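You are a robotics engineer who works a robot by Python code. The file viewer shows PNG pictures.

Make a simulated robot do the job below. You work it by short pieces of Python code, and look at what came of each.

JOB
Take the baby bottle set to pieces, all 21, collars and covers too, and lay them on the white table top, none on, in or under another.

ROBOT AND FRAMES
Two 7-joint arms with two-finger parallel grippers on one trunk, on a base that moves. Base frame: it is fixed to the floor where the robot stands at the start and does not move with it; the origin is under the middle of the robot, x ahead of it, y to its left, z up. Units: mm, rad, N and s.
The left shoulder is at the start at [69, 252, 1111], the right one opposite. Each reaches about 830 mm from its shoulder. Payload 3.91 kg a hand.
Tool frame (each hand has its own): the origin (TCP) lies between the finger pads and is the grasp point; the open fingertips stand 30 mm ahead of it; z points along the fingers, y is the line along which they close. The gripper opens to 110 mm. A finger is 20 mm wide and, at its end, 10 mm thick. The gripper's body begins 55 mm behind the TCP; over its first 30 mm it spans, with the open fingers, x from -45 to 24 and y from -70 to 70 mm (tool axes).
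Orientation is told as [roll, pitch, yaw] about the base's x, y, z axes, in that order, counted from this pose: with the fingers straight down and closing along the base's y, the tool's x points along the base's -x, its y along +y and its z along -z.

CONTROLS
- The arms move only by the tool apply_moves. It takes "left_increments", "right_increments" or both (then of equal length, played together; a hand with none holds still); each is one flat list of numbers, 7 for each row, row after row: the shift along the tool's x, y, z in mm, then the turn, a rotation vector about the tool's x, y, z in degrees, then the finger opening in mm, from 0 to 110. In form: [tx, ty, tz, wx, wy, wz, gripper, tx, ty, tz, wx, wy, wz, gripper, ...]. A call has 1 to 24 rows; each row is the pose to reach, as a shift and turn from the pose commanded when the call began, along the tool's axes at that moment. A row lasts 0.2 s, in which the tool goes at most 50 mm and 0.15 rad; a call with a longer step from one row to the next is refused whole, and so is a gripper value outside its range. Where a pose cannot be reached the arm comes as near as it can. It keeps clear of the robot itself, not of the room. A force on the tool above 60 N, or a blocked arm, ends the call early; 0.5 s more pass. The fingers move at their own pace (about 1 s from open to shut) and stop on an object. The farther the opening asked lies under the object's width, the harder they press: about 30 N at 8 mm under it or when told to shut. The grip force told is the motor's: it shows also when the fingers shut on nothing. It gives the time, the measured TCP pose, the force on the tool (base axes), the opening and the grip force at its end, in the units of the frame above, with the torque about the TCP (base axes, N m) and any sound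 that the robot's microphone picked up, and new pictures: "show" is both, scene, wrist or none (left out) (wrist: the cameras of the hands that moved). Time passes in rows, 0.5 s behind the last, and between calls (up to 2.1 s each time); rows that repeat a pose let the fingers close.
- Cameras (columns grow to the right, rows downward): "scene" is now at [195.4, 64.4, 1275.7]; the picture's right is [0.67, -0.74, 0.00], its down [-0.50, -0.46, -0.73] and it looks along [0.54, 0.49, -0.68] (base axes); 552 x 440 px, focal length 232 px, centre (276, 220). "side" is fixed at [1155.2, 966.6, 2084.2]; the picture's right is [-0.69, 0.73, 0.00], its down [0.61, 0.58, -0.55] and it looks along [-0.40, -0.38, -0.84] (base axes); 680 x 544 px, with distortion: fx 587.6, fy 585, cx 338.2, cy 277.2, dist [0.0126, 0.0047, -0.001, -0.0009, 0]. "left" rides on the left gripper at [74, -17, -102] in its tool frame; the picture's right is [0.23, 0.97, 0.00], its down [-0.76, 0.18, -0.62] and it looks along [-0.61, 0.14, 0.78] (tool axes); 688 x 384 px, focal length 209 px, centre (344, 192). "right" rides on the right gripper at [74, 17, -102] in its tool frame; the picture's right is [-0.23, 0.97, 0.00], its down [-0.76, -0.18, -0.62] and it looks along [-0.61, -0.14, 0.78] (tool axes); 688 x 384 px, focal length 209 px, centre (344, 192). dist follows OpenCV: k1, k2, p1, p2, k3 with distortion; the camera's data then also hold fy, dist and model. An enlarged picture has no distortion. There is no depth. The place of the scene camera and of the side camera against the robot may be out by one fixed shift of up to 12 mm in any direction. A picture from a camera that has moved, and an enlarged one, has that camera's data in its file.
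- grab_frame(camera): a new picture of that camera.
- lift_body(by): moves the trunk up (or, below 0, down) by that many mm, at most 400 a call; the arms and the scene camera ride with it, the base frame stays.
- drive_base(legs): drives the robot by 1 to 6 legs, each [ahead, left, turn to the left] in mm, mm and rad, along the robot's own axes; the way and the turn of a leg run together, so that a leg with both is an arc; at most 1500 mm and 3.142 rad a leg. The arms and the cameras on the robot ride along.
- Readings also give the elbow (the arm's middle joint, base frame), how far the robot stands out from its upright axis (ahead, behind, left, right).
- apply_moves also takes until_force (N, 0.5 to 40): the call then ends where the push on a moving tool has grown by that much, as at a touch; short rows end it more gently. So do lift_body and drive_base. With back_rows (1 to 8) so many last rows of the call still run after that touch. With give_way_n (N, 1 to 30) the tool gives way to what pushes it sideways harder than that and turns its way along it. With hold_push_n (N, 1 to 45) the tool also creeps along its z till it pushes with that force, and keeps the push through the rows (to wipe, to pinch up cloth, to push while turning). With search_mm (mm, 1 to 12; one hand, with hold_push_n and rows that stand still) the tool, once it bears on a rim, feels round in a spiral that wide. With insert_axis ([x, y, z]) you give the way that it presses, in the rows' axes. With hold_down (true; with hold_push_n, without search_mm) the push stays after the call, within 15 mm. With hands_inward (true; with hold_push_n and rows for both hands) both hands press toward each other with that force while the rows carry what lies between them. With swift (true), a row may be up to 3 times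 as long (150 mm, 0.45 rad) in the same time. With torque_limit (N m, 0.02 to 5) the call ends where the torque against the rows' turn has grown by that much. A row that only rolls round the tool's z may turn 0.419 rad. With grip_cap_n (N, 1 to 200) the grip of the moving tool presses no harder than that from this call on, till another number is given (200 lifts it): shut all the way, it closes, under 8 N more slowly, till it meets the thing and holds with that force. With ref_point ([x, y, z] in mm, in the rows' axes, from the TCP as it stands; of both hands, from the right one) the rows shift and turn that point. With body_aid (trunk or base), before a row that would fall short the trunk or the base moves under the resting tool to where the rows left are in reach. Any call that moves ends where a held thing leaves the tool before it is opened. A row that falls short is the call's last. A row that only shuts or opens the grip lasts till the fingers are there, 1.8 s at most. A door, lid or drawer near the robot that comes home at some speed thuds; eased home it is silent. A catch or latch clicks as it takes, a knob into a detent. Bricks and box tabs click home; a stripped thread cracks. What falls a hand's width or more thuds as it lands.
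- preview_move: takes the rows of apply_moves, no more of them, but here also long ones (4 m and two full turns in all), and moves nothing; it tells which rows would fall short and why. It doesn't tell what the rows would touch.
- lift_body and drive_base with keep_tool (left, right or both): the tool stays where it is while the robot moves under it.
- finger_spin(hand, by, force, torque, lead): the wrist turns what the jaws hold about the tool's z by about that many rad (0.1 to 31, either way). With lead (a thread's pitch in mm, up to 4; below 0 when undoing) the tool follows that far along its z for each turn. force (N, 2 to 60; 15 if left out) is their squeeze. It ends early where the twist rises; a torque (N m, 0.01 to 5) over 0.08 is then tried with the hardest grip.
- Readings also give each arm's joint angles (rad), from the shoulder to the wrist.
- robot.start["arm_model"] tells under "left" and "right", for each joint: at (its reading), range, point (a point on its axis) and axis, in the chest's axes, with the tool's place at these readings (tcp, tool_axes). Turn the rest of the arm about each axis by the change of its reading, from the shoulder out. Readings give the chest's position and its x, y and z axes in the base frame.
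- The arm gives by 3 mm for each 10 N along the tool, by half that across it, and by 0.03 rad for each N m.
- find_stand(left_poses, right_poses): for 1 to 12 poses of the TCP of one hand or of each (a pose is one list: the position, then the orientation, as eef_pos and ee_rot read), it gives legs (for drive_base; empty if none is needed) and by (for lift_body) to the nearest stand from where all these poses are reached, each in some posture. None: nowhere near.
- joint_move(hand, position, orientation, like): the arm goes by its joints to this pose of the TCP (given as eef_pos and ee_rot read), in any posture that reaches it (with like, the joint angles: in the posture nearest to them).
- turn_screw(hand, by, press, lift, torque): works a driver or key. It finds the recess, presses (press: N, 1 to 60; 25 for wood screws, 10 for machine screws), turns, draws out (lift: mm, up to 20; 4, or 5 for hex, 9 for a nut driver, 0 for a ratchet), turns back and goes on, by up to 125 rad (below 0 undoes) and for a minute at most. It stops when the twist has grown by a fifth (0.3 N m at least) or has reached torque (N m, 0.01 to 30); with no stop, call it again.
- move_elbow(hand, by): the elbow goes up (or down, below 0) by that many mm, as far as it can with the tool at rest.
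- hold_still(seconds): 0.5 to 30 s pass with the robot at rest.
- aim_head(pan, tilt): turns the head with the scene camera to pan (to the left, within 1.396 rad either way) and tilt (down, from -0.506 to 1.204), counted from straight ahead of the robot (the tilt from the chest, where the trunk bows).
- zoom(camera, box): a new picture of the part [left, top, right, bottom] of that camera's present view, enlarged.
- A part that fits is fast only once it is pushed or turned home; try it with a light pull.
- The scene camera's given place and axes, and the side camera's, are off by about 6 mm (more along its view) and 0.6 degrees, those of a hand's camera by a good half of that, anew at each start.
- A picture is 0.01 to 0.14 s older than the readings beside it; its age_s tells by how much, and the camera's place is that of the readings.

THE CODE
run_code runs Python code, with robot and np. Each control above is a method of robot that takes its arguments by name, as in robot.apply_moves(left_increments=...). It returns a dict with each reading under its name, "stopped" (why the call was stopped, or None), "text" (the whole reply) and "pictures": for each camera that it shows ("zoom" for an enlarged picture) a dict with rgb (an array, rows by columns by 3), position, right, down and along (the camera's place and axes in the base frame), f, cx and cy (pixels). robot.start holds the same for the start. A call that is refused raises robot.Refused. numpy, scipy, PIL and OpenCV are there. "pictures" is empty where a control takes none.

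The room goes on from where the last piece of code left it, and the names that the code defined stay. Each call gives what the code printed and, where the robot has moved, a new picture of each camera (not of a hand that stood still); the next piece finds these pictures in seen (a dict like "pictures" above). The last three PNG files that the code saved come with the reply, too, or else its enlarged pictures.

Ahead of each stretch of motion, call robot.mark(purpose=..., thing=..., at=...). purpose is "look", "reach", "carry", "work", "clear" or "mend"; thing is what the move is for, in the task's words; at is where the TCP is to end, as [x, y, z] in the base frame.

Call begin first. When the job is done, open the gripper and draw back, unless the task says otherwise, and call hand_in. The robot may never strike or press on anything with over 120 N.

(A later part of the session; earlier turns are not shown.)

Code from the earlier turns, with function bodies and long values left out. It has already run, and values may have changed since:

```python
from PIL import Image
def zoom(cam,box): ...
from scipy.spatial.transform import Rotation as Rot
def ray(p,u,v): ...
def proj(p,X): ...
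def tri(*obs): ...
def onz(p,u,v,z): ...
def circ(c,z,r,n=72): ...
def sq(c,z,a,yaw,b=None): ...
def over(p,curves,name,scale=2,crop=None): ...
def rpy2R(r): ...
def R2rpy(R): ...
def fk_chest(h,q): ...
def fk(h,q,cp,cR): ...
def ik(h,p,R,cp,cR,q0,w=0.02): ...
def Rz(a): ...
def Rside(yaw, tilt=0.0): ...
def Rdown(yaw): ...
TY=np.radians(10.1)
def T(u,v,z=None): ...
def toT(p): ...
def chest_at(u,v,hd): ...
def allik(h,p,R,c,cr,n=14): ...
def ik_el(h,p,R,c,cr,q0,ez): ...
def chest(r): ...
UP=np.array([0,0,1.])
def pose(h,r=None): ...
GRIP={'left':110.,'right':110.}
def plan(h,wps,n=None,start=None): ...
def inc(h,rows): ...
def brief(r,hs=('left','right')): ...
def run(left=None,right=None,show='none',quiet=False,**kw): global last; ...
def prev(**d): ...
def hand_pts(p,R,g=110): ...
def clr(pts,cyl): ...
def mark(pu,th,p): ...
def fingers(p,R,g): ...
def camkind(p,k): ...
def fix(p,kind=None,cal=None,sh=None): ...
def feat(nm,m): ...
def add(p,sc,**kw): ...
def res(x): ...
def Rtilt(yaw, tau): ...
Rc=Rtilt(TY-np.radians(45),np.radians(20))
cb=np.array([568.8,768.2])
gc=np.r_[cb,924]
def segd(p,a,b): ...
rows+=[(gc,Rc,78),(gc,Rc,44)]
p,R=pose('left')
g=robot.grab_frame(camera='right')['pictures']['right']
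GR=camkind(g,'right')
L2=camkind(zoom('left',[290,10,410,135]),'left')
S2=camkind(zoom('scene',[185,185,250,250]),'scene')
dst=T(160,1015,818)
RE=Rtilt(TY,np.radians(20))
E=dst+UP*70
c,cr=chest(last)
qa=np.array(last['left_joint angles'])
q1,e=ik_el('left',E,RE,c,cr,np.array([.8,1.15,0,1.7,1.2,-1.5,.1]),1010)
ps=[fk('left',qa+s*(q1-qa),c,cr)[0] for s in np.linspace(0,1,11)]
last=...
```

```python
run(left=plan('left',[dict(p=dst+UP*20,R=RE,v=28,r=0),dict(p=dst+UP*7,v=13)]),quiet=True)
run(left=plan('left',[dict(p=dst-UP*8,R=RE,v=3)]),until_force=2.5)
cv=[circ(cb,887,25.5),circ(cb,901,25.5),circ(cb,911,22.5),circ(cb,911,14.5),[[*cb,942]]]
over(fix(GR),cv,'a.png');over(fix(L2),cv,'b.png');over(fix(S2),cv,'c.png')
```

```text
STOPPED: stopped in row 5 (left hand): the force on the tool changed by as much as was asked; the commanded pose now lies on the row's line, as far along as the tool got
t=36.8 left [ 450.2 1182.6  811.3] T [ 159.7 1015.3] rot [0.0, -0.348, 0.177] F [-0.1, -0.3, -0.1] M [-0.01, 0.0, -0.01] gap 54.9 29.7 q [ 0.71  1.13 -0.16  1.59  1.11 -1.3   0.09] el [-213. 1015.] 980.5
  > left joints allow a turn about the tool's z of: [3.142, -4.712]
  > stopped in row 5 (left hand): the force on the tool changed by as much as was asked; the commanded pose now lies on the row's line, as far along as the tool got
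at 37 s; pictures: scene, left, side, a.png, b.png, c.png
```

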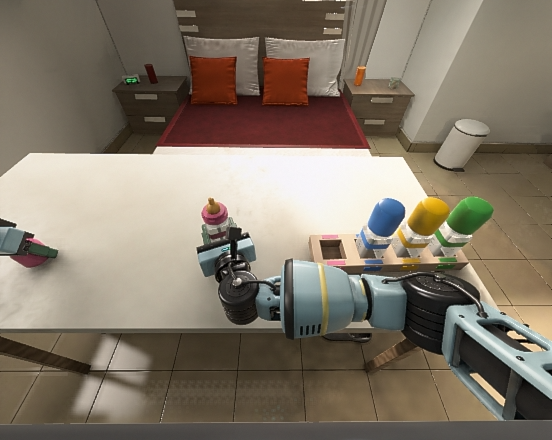

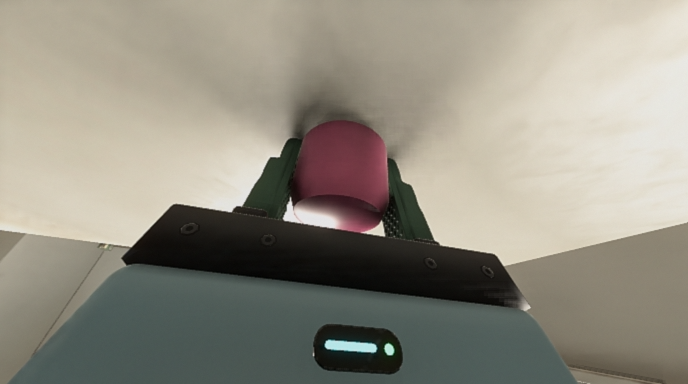

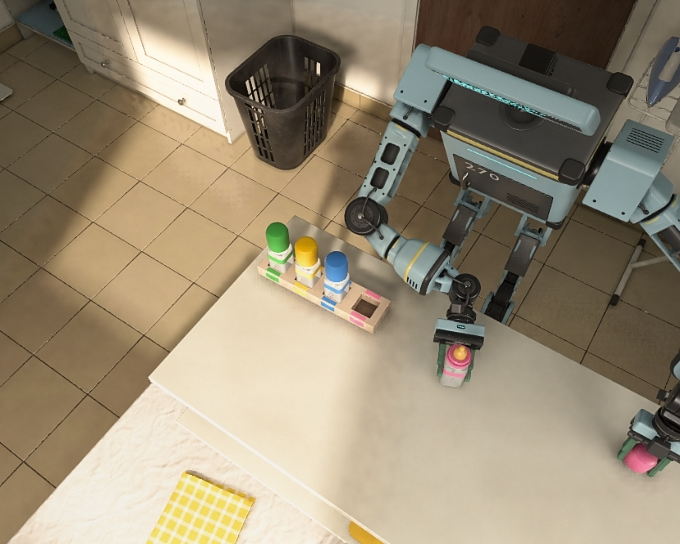

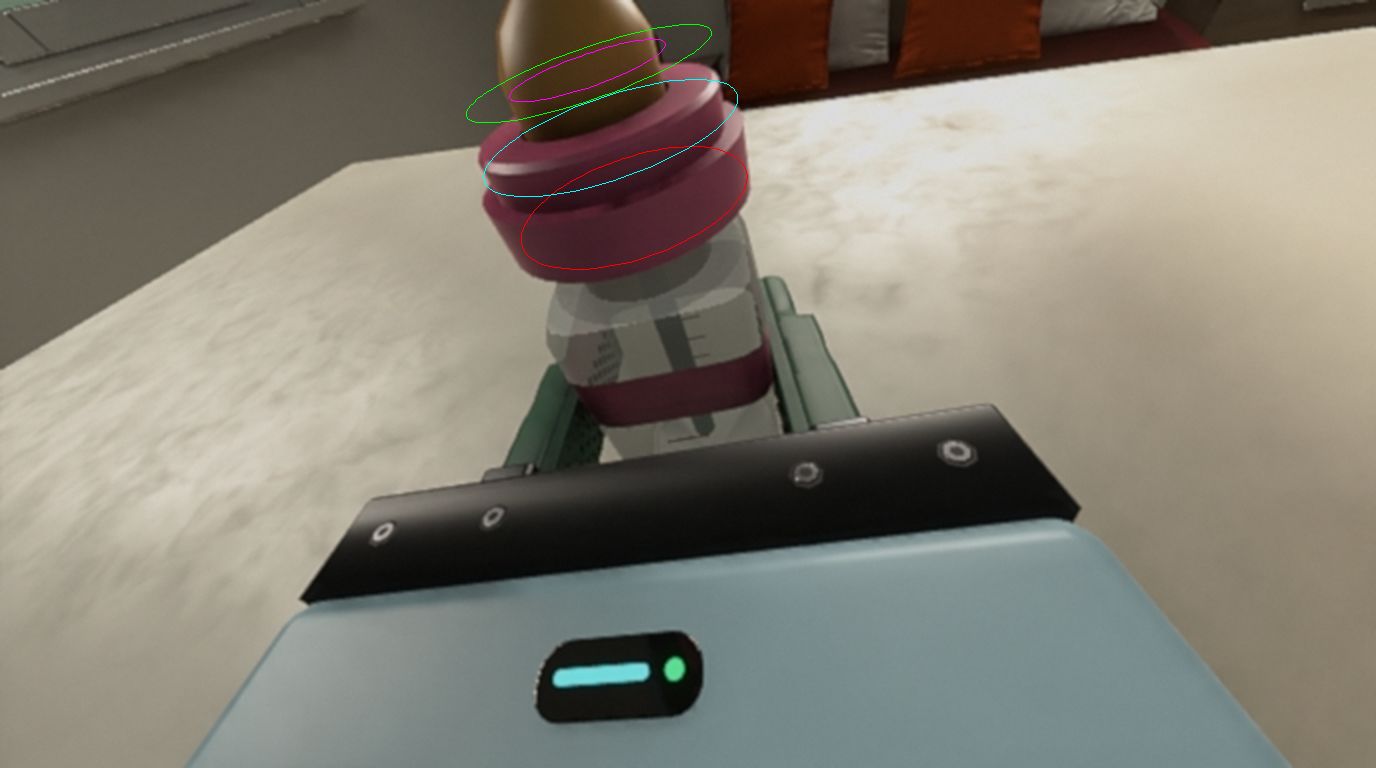

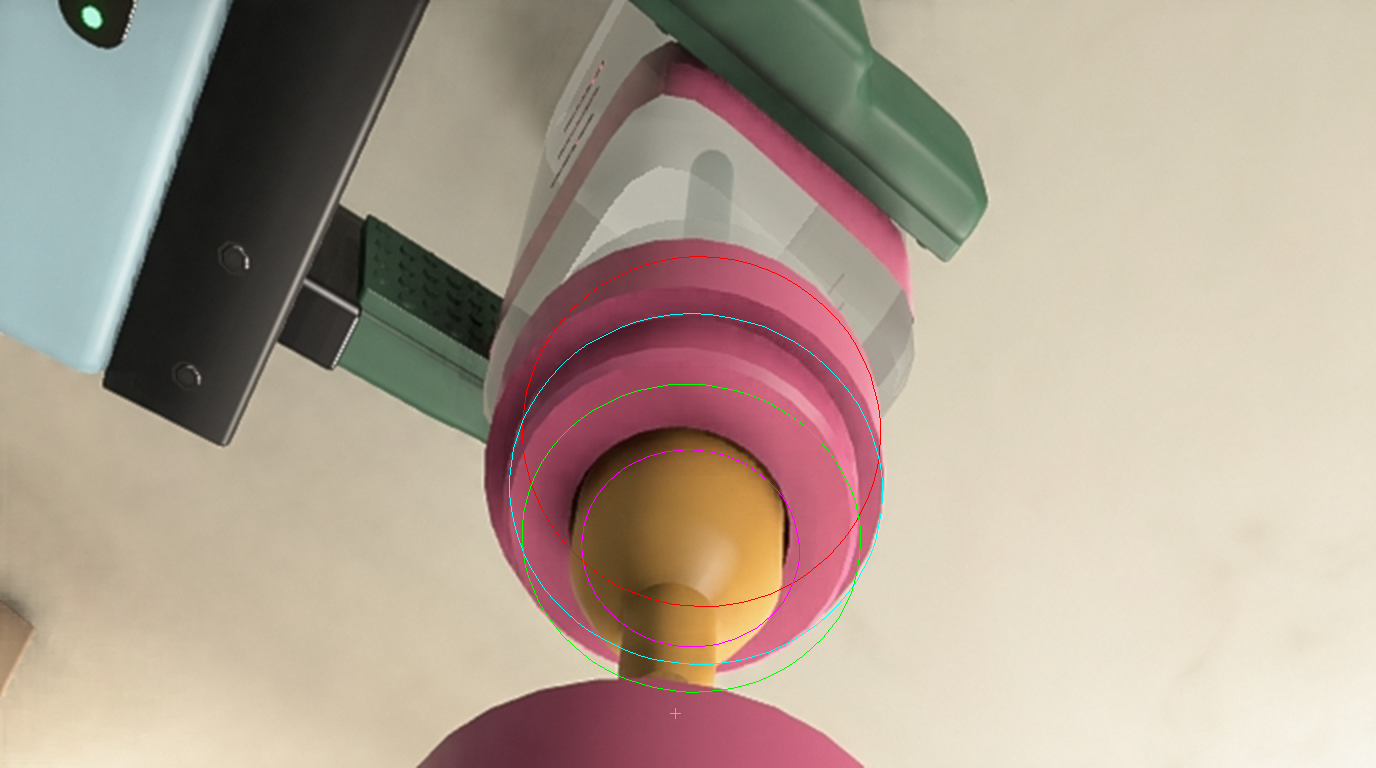

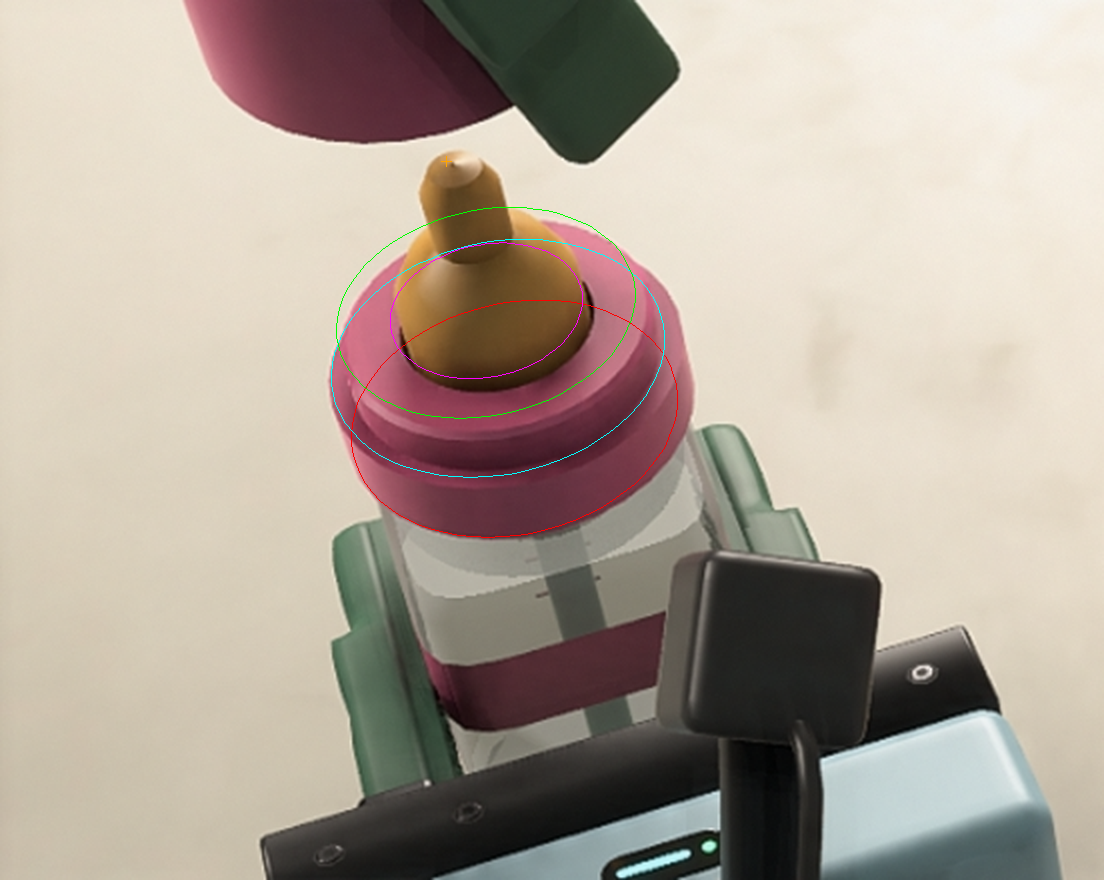

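```python
TZ=780.3
cb=np.array([569.,768.]);gcol=np.r_[cb,917]
p,R=pose('left')
Y0=TY-3.2
mark('clear','pink cover',p+UP*70)
rows=[(p,RE,74)]
run(left=rows,quiet=True)
def yawpath(pts,y0,y1,**kw): pass
mark('reach','pink collar',gcol)
wps=[dict(p=p+UP*75,R=Rtilt(TY-.35,.27),g=76,r=35),dict(p=T(185,800,990),R=Rtilt(TY-1.6,.1),r=80,w=.146),dict(p=gcol+UP*70,R=Rdown(TY-2.85),r=30,w=.146),dict(p=gcol+UP*20,R=Rdown(Y0),w=.146)]
rows=plan('left',wps);print(len(rows))
prev(left=rows)
```

```text
23
left hand would fall short: row 23 (row 23: joint 6, 7 at its end (1 is at the shoulder); short by 3.0 mm and 1.152 rad; another posture of the arm reaches the last pose; with body_aid the robot looks for a place from which the rows are in reach)
at 38 s; pictures: scene, left, side
```

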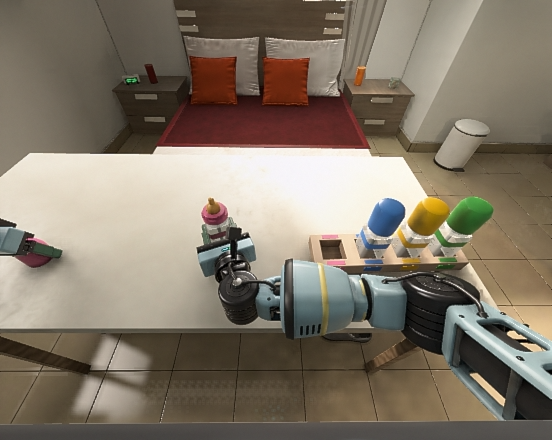

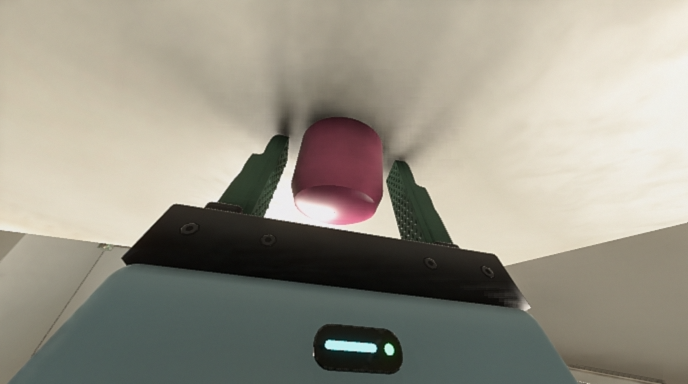

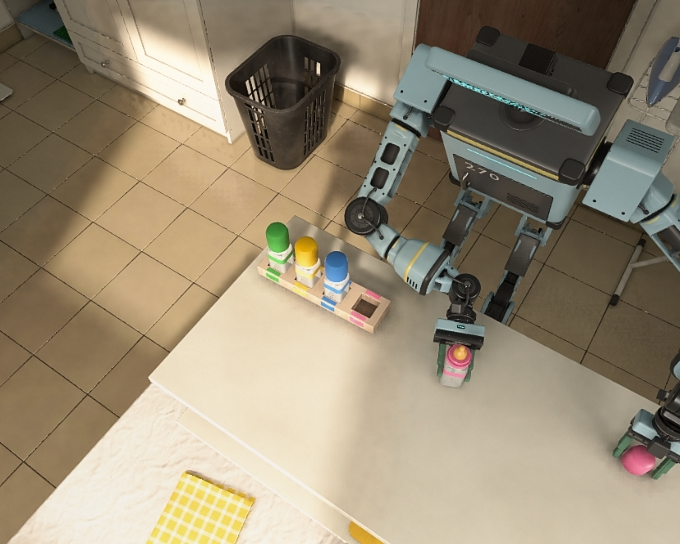

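```python
def inc(h,rows):
    p0,Rr0=pose(h);out=[];pv=np.zeros(3)
    for p,R,g in rows:
        rv=Rot.from_matrix(Rr0.T@R).as_rotvec();a=np.linalg.norm(rv)
        if a>1e-6: rv=min([rv*(a+2*np.pi*k)/a for k in (-1,0,1)],key=lambda x:np.linalg.norm(x-pv))
        pv=rv;out+=[*(Rr0.T@(p-p0)),*np.degrees(rv),g]
    return [round(float(x),3) for x in out]
print(np.array(inc('left',rows)).reshape(-1,7)[-4:])
prev(left=rows)
for n in (10,16,20,22): prev(left=rows[:n])
```

```text
[[ -99.62 -414.79 -149.36   27.94    4.74  156.84   76.  ]
 [ -96.97 -426.58 -139.02   28.97    3.25  164.82   76.  ]
 [ -91.08 -428.94 -122.16   30.36    1.25  172.71   76.  ]
 [ -84.19 -428.94 -103.17   31.74   -0.94  180.57   76.  ]]
every row is in reach
every row is in reach
every row is in reach
every row is in reach
every row is in reach
at 38 s; pictures: scene, side
```

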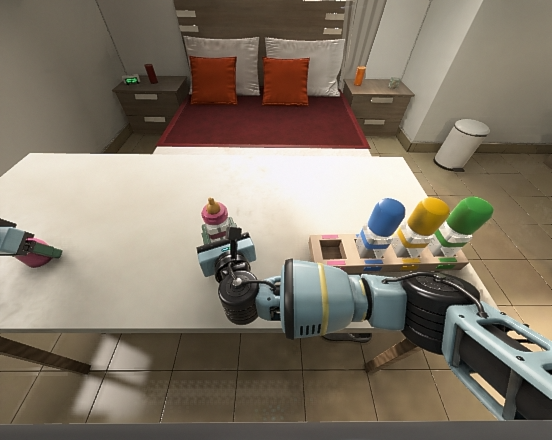

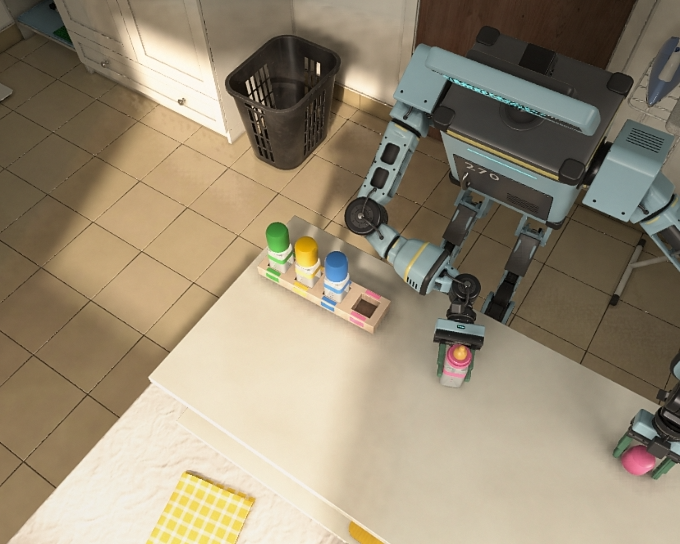

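```python
run(left=rows)
L3=camkind(zoom('left',[240,80,450,240]),'left')
cv=[circ(cb,886,27.5),circ(cb,898,27.5),circ(cb,906,23.5),circ(cb,906,15),[[*cb,941]]]
p,R=pose('left')
over(fix(L3),cv+fingers(p,R,76),'a.png')
```

```text
t=42.7 left [570.8 767.6 938.1] T [205.7 585.6] rot [-0.002, 0.0, -3.018] F [-0.8, -0.2, -0.4] M [-0.01, 0.02, -0.02] gap 75.8 0.1 q [ 1.96  0.47 -1.37  1.56  1.47 -1.72 -2.12] el [ 35. 840.] 1086.2
  > left joints allow a turn about the tool's z of: [0.873, -5.061]
at 43 s; pictures: scene, left, side, a.png
```

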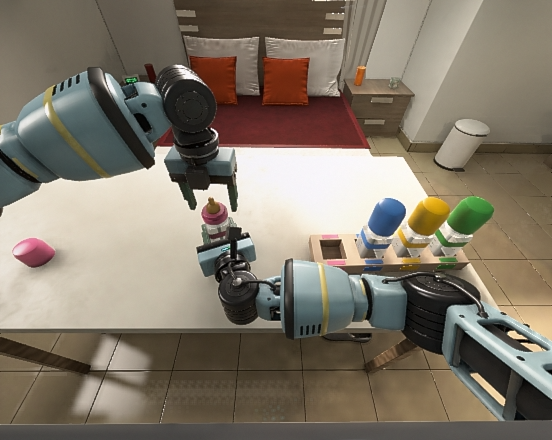

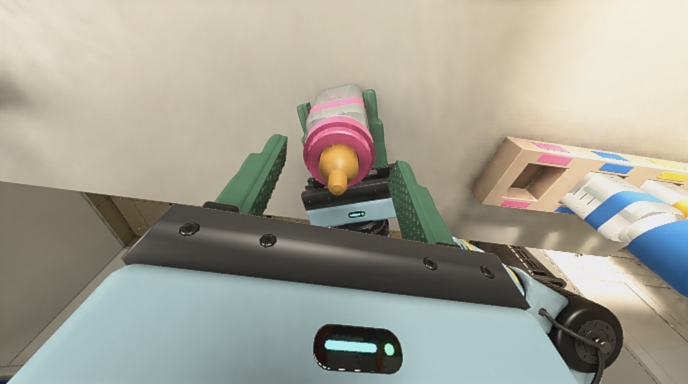

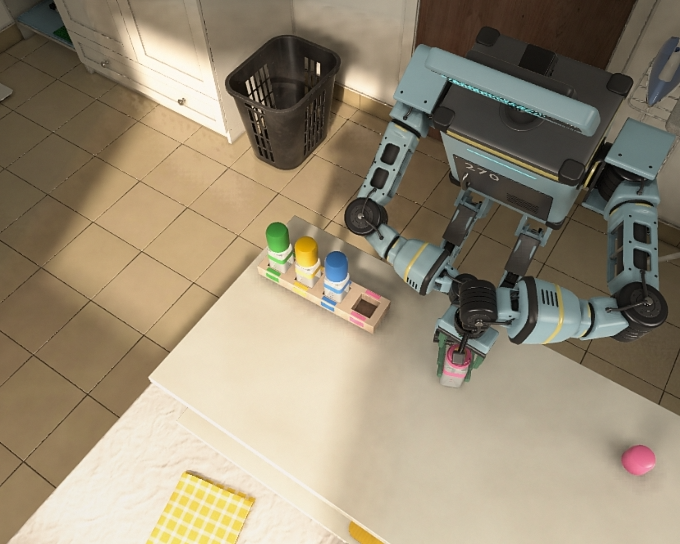

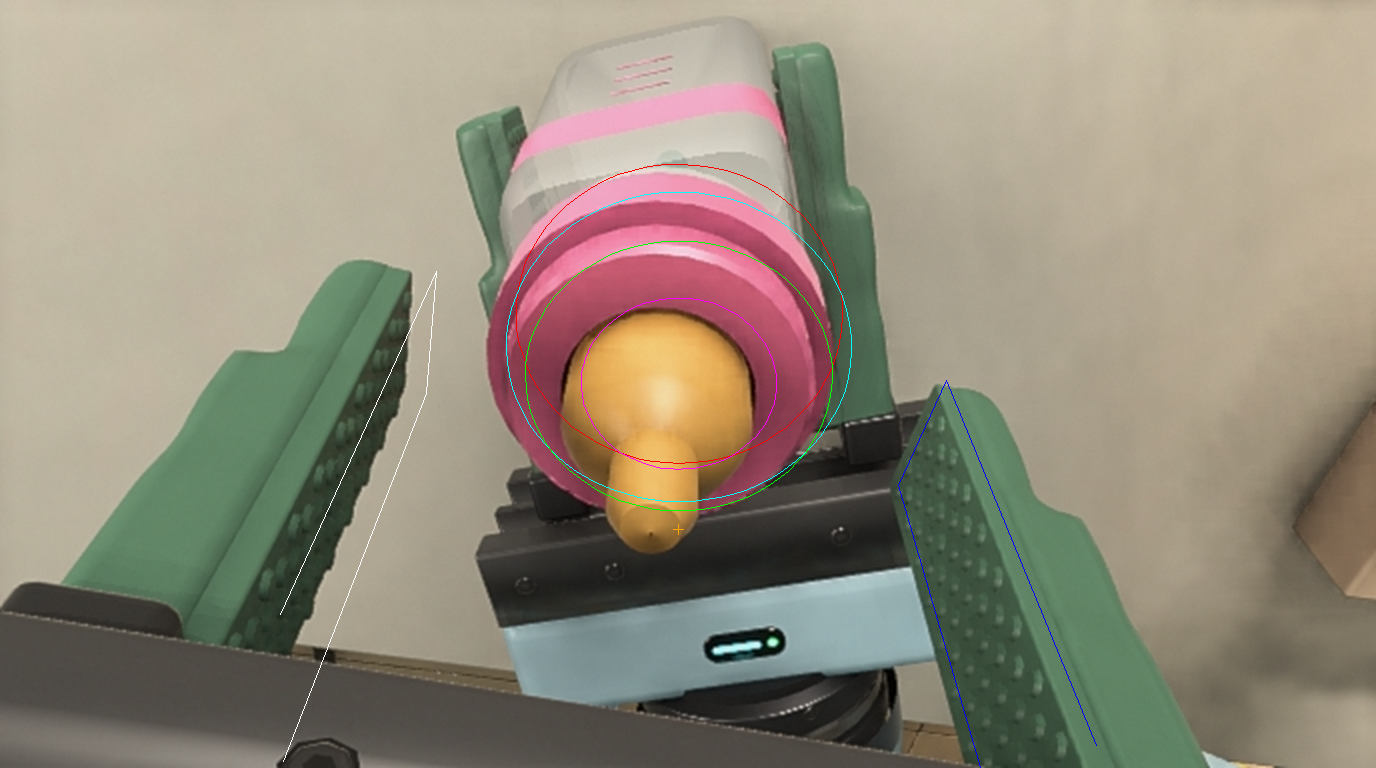

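```python
cb=np.array([568.6,768.6]);gcol=np.r_[cb,916.5];Y0=TY-3.72
rows=plan('left',[dict(p=gcol,R=Rdown(Y0),g=70,v=8)])
rows+=[(gcol,Rdown(Y0),70),(gcol,Rdown(Y0),44)]
run(left=rows);brief(last,('right',))
def twist(ang,pitch,step=0.3,pre=0.):
    n=int(np.ceil(ang/step));out=[]
    for i in range(1,n+1):
        a=ang*i/n;out+=[0,0,-(pitch*a/2/np.pi+pre*min(1,i/3)),0,0,-float(np.degrees(a)),GRIP['left']]
    return [float(x) for x in out]
mark('work','pink collar',gcol+UP*3)
last=robot.apply_moves(left_increments=twist(1.5,3,step=0.2),torque_limit=1.5,show='none');brief(last)
```

```text
t=44.5 left [569.  767.9 915.7] T [204.  586.2] rot [0.005, 0.001, 2.735] F [-0.2, -0.3, 0.8] M [-0.05, 0.05, -0.03] gap 53.8 29.4 q [ 1.93  0.48 -1.39  1.58  1.45 -1.68 -2.65] el [ 33. 844.] 1075.4
  > left joints allow a turn about the tool's z of: [0.349, -5.76]
t=44.5 right [565.4 767.1 836.9] T [200.3 586.1] rot [0.009, 1.396, -2.574] F [0.4, 0.4, 0.6] M [0.02, -0.03, 0.04] gap 51.3 30.0 q [ 1.42  0.08 -1.61  1.58 -0.49 -1.14 -1.57] el [-11. 214.] 910.4
  > left joints allow a turn about the tool's z of: [0.349, -5.76]
t=46.5 left [566.7 769.4 917.8] T [202.  588.1] rot [0.002, -0.006, -2.046] F [0.6, -0.5, 0.1] M [-0.05, 0.03, -0.02] gap 53.8 29.6 q [ 1.89  0.48 -1.33  1.58  1.41 -1.72 -1.15] el [ 33. 841.] 1066.6
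t=46.5 right [565.3 767.3 836.9] T [200.2 586.3] rot [0.017, 1.397, -2.566] F [0.3, 0.8, 0.7] M [0.02, -0.06, 0.01] gap 51.3 30.0 q [ 1.42  0.08 -1.61  1.58 -0.49 -1.14 -1.57] el [ -9. 211.] 913.2
  > left joints allow a turn about the tool's z of: [1.745, -4.189]
at 47 s; pictures: scene, left, side
```

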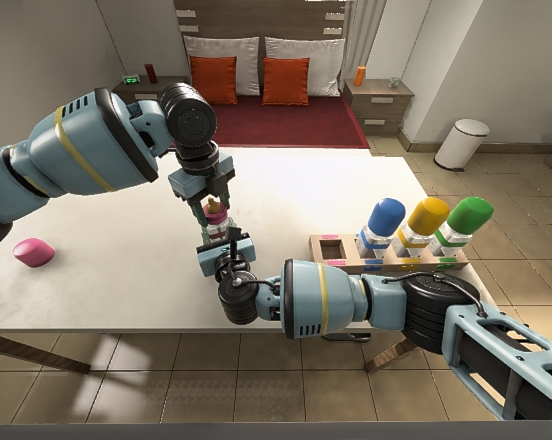

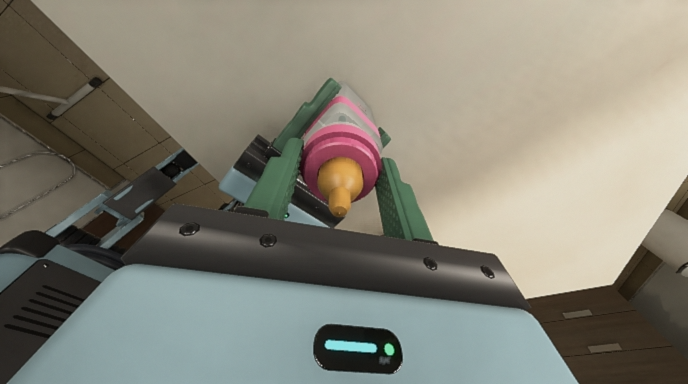

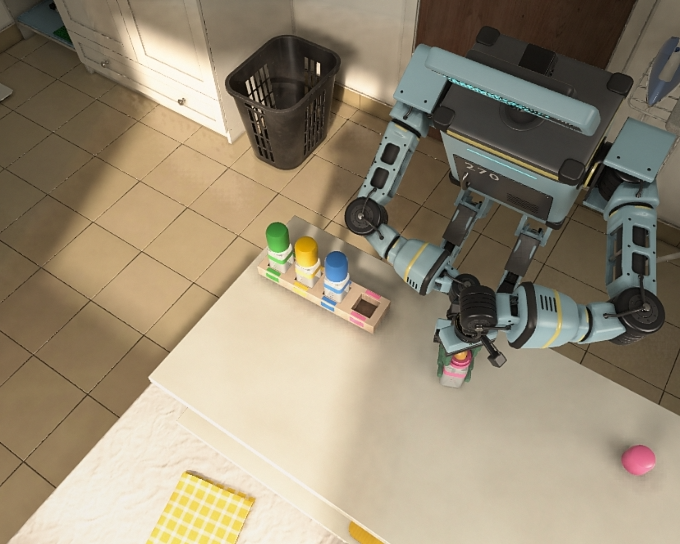

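```python
last=robot.apply_moves(left_increments=twist(2.0,3,step=0.34,pre=1.8),torque_limit=1.5,show='none');brief(last)
last=robot.apply_moves(left_increments=twist(2.0,3,step=0.34),torque_limit=1.5,show='none');brief(last)
g=robot.grab_frame(camera='right')['pictures']['right'];Image.fromarray(g['rgb']).resize((1376,768),Image.LANCZOS).save('a.png')
```

```text
t=48.1 left [566.9 769.9 918.8] T [202.2 588.6] rot [-0.009, -0.001, -0.048] F [1.4, -1.8, -2.7] M [-0.14, 0.04, 0.01] gap 53.8 29.9 q [ 1.81  0.46 -1.22  1.58  1.34 -1.79  0.83] el [ 30. 835.] 1045.5
t=48.1 right [565.1 768.4 837.2] T [200.2 587.4] rot [0.011, 1.397, -2.571] F [-0.8, 1.5, 2.0] M [0.04, -0.09, 0.05] gap 51.3 29.9 q [ 1.42  0.08 -1.61  1.57 -0.5  -1.14 -1.56] el [-10. 214.] 912.5
  > left joints allow a turn about the tool's z of: [3.84, -2.094]
t=49.7 left [568.5 768.8 919.7] T [203.6 587.2] rot [0.001, 0.005, 1.951] F [0.4, -2.4, -3.5] M [-0.08, 0.02, 0.0] gap 53.8 30.0 q [ 1.83  0.46 -1.25  1.58  1.36 -1.78  2.84] el [ 29. 838.] 1050.0
t=49.7 right [565.4 768.1 837. ] T [200.5 587. ] rot [0.028, 1.396, -2.554] F [0.0, 0.8, 2.4] M [-0.05, -0.09, 0.04] gap 51.3 30.4 q [ 1.42  0.08 -1.61  1.58 -0.49 -1.14 -1.57] el [ -8. 215.] 911.6
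  > left joints allow a turn about the tool's z of: [5.76, -0.175]
at 50 s; pictures: scene, left, side, a.png
```

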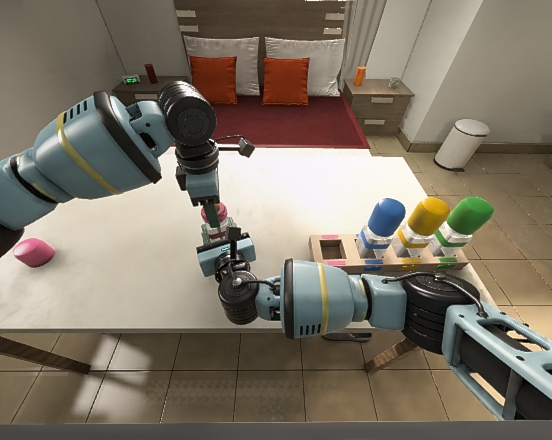

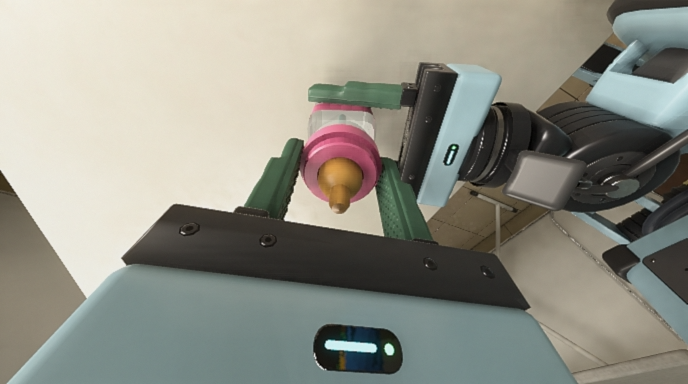

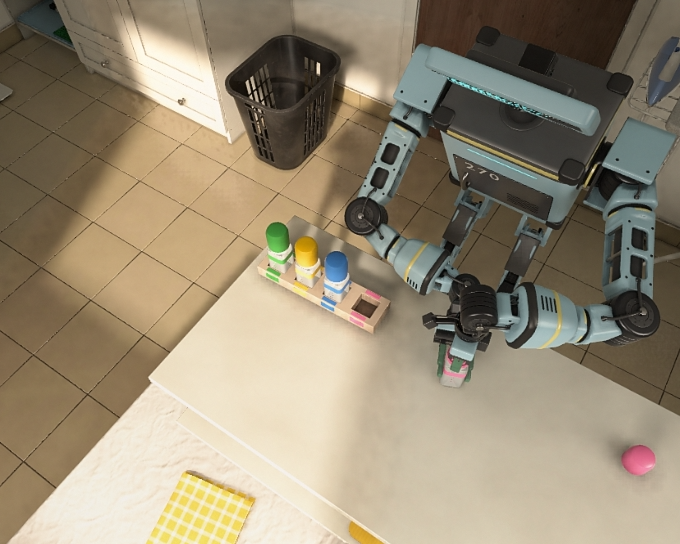

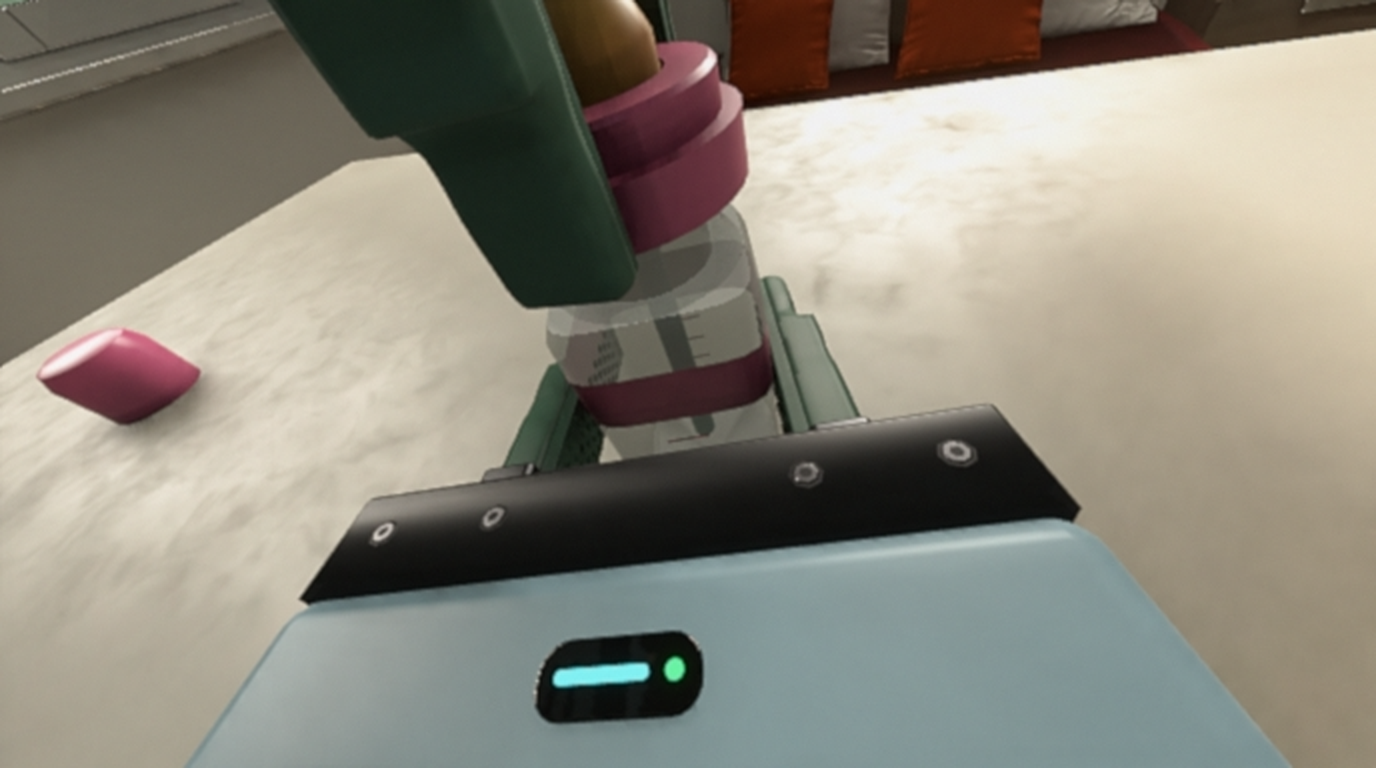

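```python
def rewind(ang,dz=0.,gopen=66,gshut=44,step=0.4):
    n=int(np.ceil(ang/step));out=[0,0,dz,0,0,0,gopen]
    for i in range(1,n+1): out+=[0,0,dz,0,0,float(np.degrees(ang*i/n)),gopen]
    out+=out[-7:-1]+[gshut]
    return [float(x) for x in out]
last=robot.apply_moves(left_increments=rewind(5.5,dz=1.8),show='none');GRIP['left']=44;brief(last,('left',))
tot=0
for i in range(4):
    last=robot.apply_moves(left_increments=twist(1.37,3,step=0.35,pre=2.0 if i==0 else 0),torque_limit=1.5,show='none');tot+=1.37
    print(round(tot,2),last['left_eef_pos'],last['left_force'],last['right_force'],[l for l in last['text'].split('\n') if 'heard' in l],last['stopped'])
    if last['left_force'][2]-last['right_force'][2]>-2.5: break
g=robot.grab_frame(camera='right')['pictures']['right'];Image.fromarray(g['rgb']).resize((1376,768),Image.LANCZOS).save('a.png')
```

```text
t=53.6 left [567.5 769.9 919. ] T [202.8 588.4] rot [0.002, 0.002, 2.732] F [-0.6, -1.0, -0.6] M [-0.03, 0.08, 0.01] gap 53.2 28.0 q [ 1.97  0.49 -1.46  1.58  1.49 -1.64 -2.65] el [ 31. 849.] 1090.5
  > left joints allow a turn about the tool's z of: [0.349, -5.76]
1.37 [567.5, 769.6, 920.7] [-0.6, -1.0, -3.9] [0.6, 2.2, 3.2] [] None
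2.74 [568.2, 769.6, 922.3] [0.9, -2.0, -3.6] [-1.5, 2.5, 3.4] [] None
4.11 [566.8, 769.5, 922.5] [0.3, -1.0, 0.5] [0.0, 1.7, 3.8] [] None
5.48 [567.0, 769.6, 923.8] [-0.6, 1.9, -0.2] [0.4, -0.5, 0.0] [] None
at 59 s; pictures: scene, left, side, a.png
```

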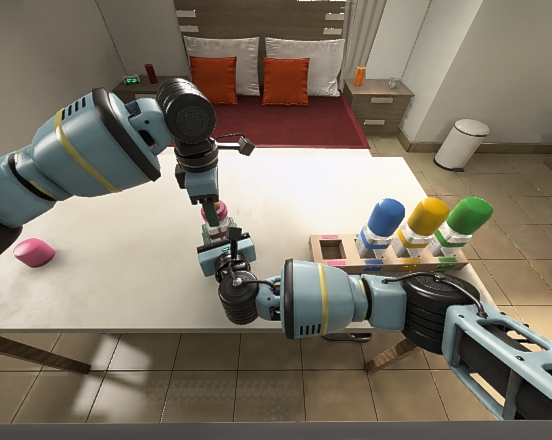

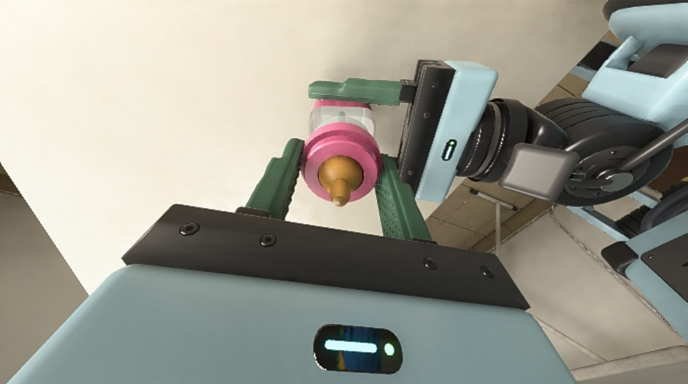

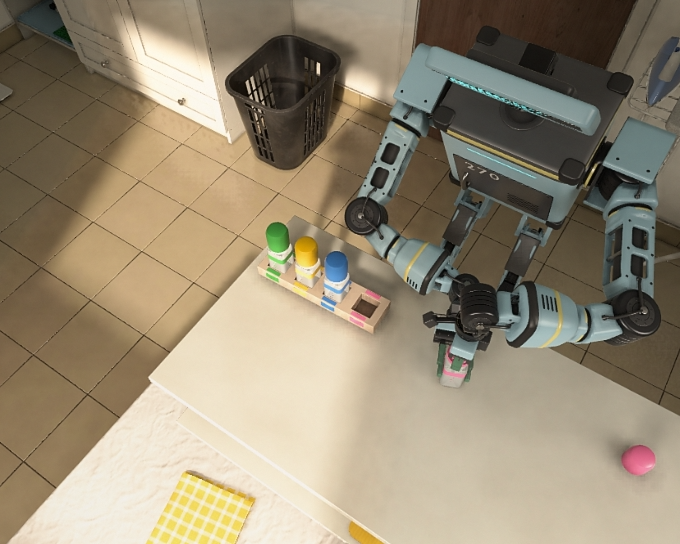

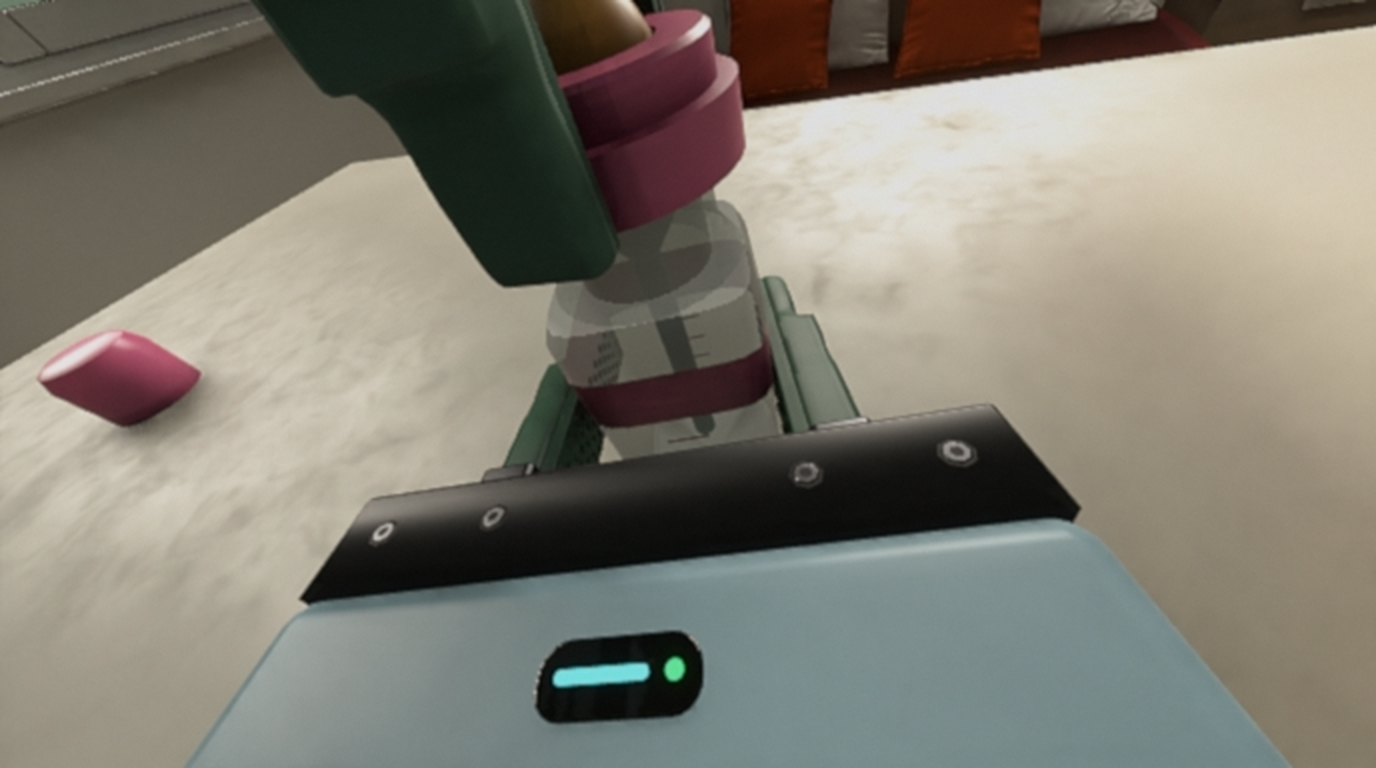

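```python
p,R=pose('left');yl=last['left_ee_rot'][2]
mark('carry','pink collar',T(250,930,810))
run(left=plan('left',[dict(p=np.r_[cb,p[2]+62],R=Rdown(yl),v=8)]),until_force=5)
g=robot.grab_frame(camera='right')['pictures']['right'];Image.fromarray(g['rgb']).resize((1376,768),Image.LANCZOS).save('a.png');GR2=camkind(g,'right')
```

```text
t=61.7 left [570. 770. 985.] T [205.3 588.1] rot [0.0, 0.004, 1.938] F [0.3, 0.3, 0.0] M [0.01, 0.04, 0.0] gap 52.7 26.5 q [ 2.04  0.47 -1.34  1.55  1.54 -1.78  2.84] el [ 33. 839.] 1112.1
  > left joints allow a turn about the tool's z of: [5.76, -0.175]
at 62 s; pictures: scene, left, side, a.png
```

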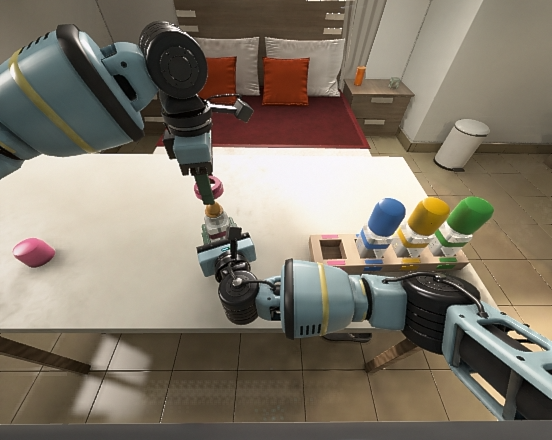

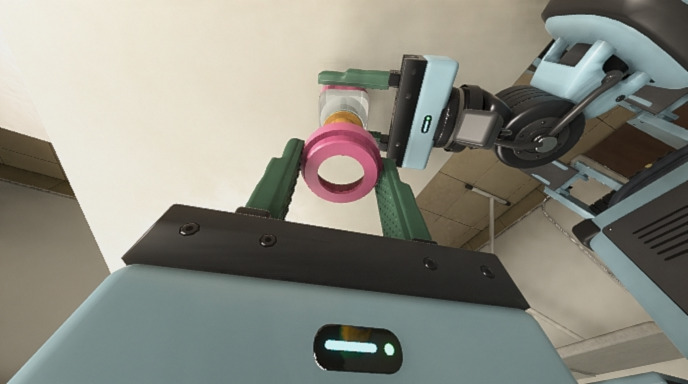

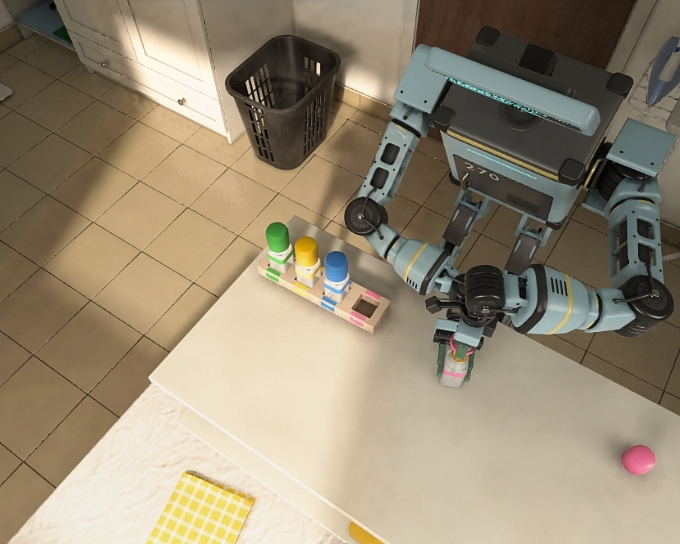

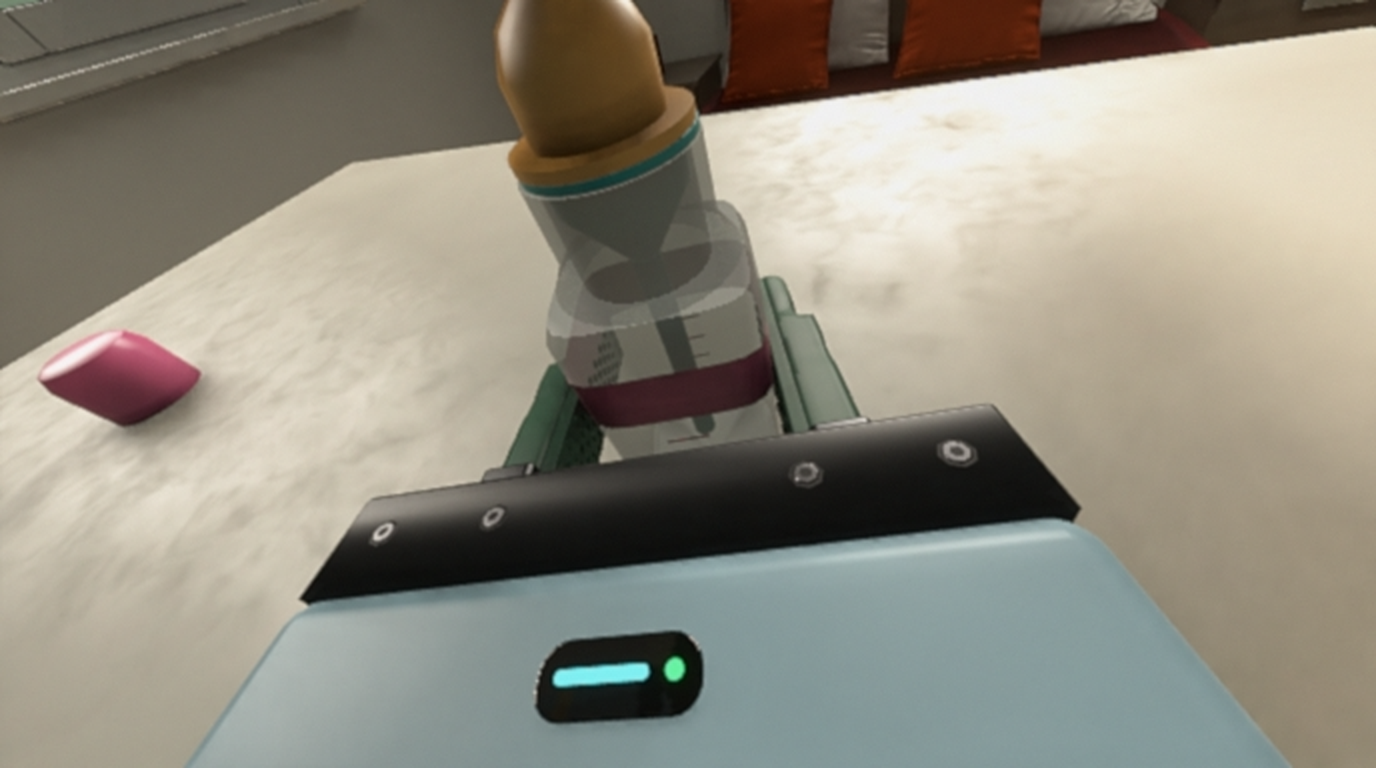

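```python
Z=zoom('right',[230,0,390,130]);RZ1=camkind(Z,'right')
YQ=TY+1.57;RQ=Rdown(YQ)
def place(dst,R,via=None,hover=55,slow=6,force=2.5,over=8,n=None):
    wps=(via or [])+[dict(p=dst+UP*hover,R=R,r=45),dict(p=dst+UP*(slow+14),v=30,r=0),dict(p=dst+UP*slow,v=14)]
    rows=plan('left',wps)
    t=robot.preview_move(left_increments=inc('left',rows))['text']
    assert 'every row is in reach' in t,t
    run(left=rows,quiet=True)
    assert not last['stopped'],last['stopped']
    return run(left=plan('left',[dict(p=dst-UP*over,R=R,v=3)]),until_force=force)
dst=T(250,925,TZ+30.5)
p,R=pose('left')
place(dst,RQ,via=[dict(p=T(218,680,985),R=Rdown(YQ+.1),r=60)]);
```

```text
STOPPED: stopped in row 5 (left hand): the force on the tool changed by as much as was asked; the commanded pose now lies on the row's line, as far along as the tool got
t=65.8 left [ 555.6 1110.1  810.8] T [250.8 925.5] rot [0.0, 0.002, 1.746] F [0.2, 0.3, 0.3] M [0.0, -0.02, -0.03] gap 52.7 26.4 q [ 1.76  0.9  -1.39  1.11  1.43 -1.43  1.77] el [-55. 959.] 1048.8
  > left joints allow a turn about the tool's z of: [4.712, -1.222]
  > stopped in row 5 (left hand): the force on the tool changed by as much as was asked; the commanded pose now lies on the row's line, as far along as the tool got
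at 66 s; pictures: scene, left, side, 076_zoom.png
```

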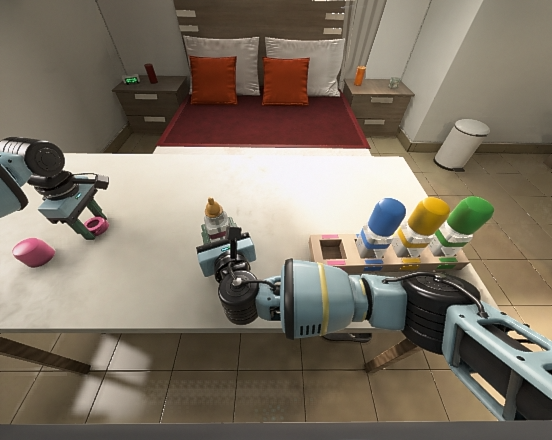

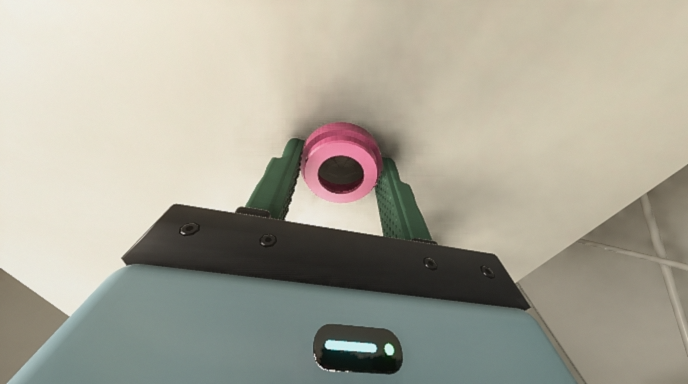

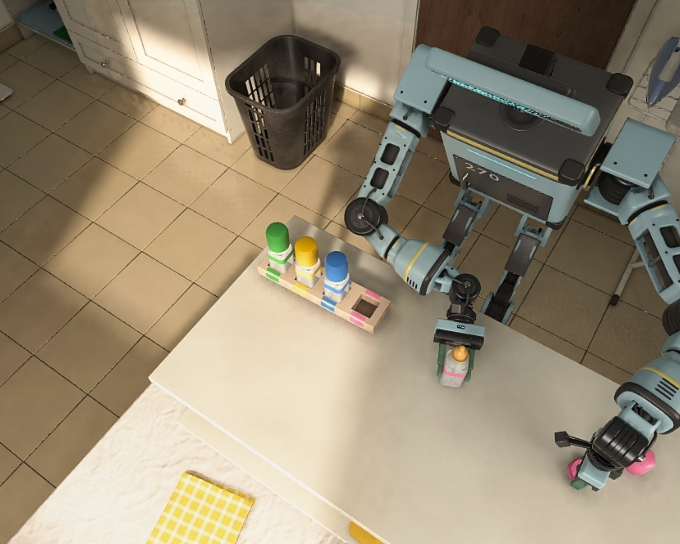

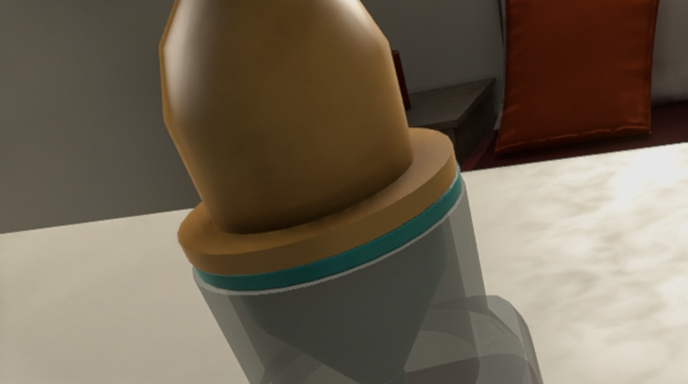

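```python
cv=[circ(cb,897,20.5),circ(cb,899,20),circ(cb,902,20.5),circ(cb,902,14),circ(cb,916,14)]
over(fix(RZ1),cv,'a.png')
S3=camkind(zoom('scene',[190,190,245,245]),'scene');over(fix(S3),cv+[[[*cb,941]]],'b.png')
D3=camkind(zoom('side',[420,330,495,395]),'side');over(fix(D3),cv+[[[*cb,941]]],'c.png')
```

```text
at 66 s; pictures: a.png, b.png, c.png
```

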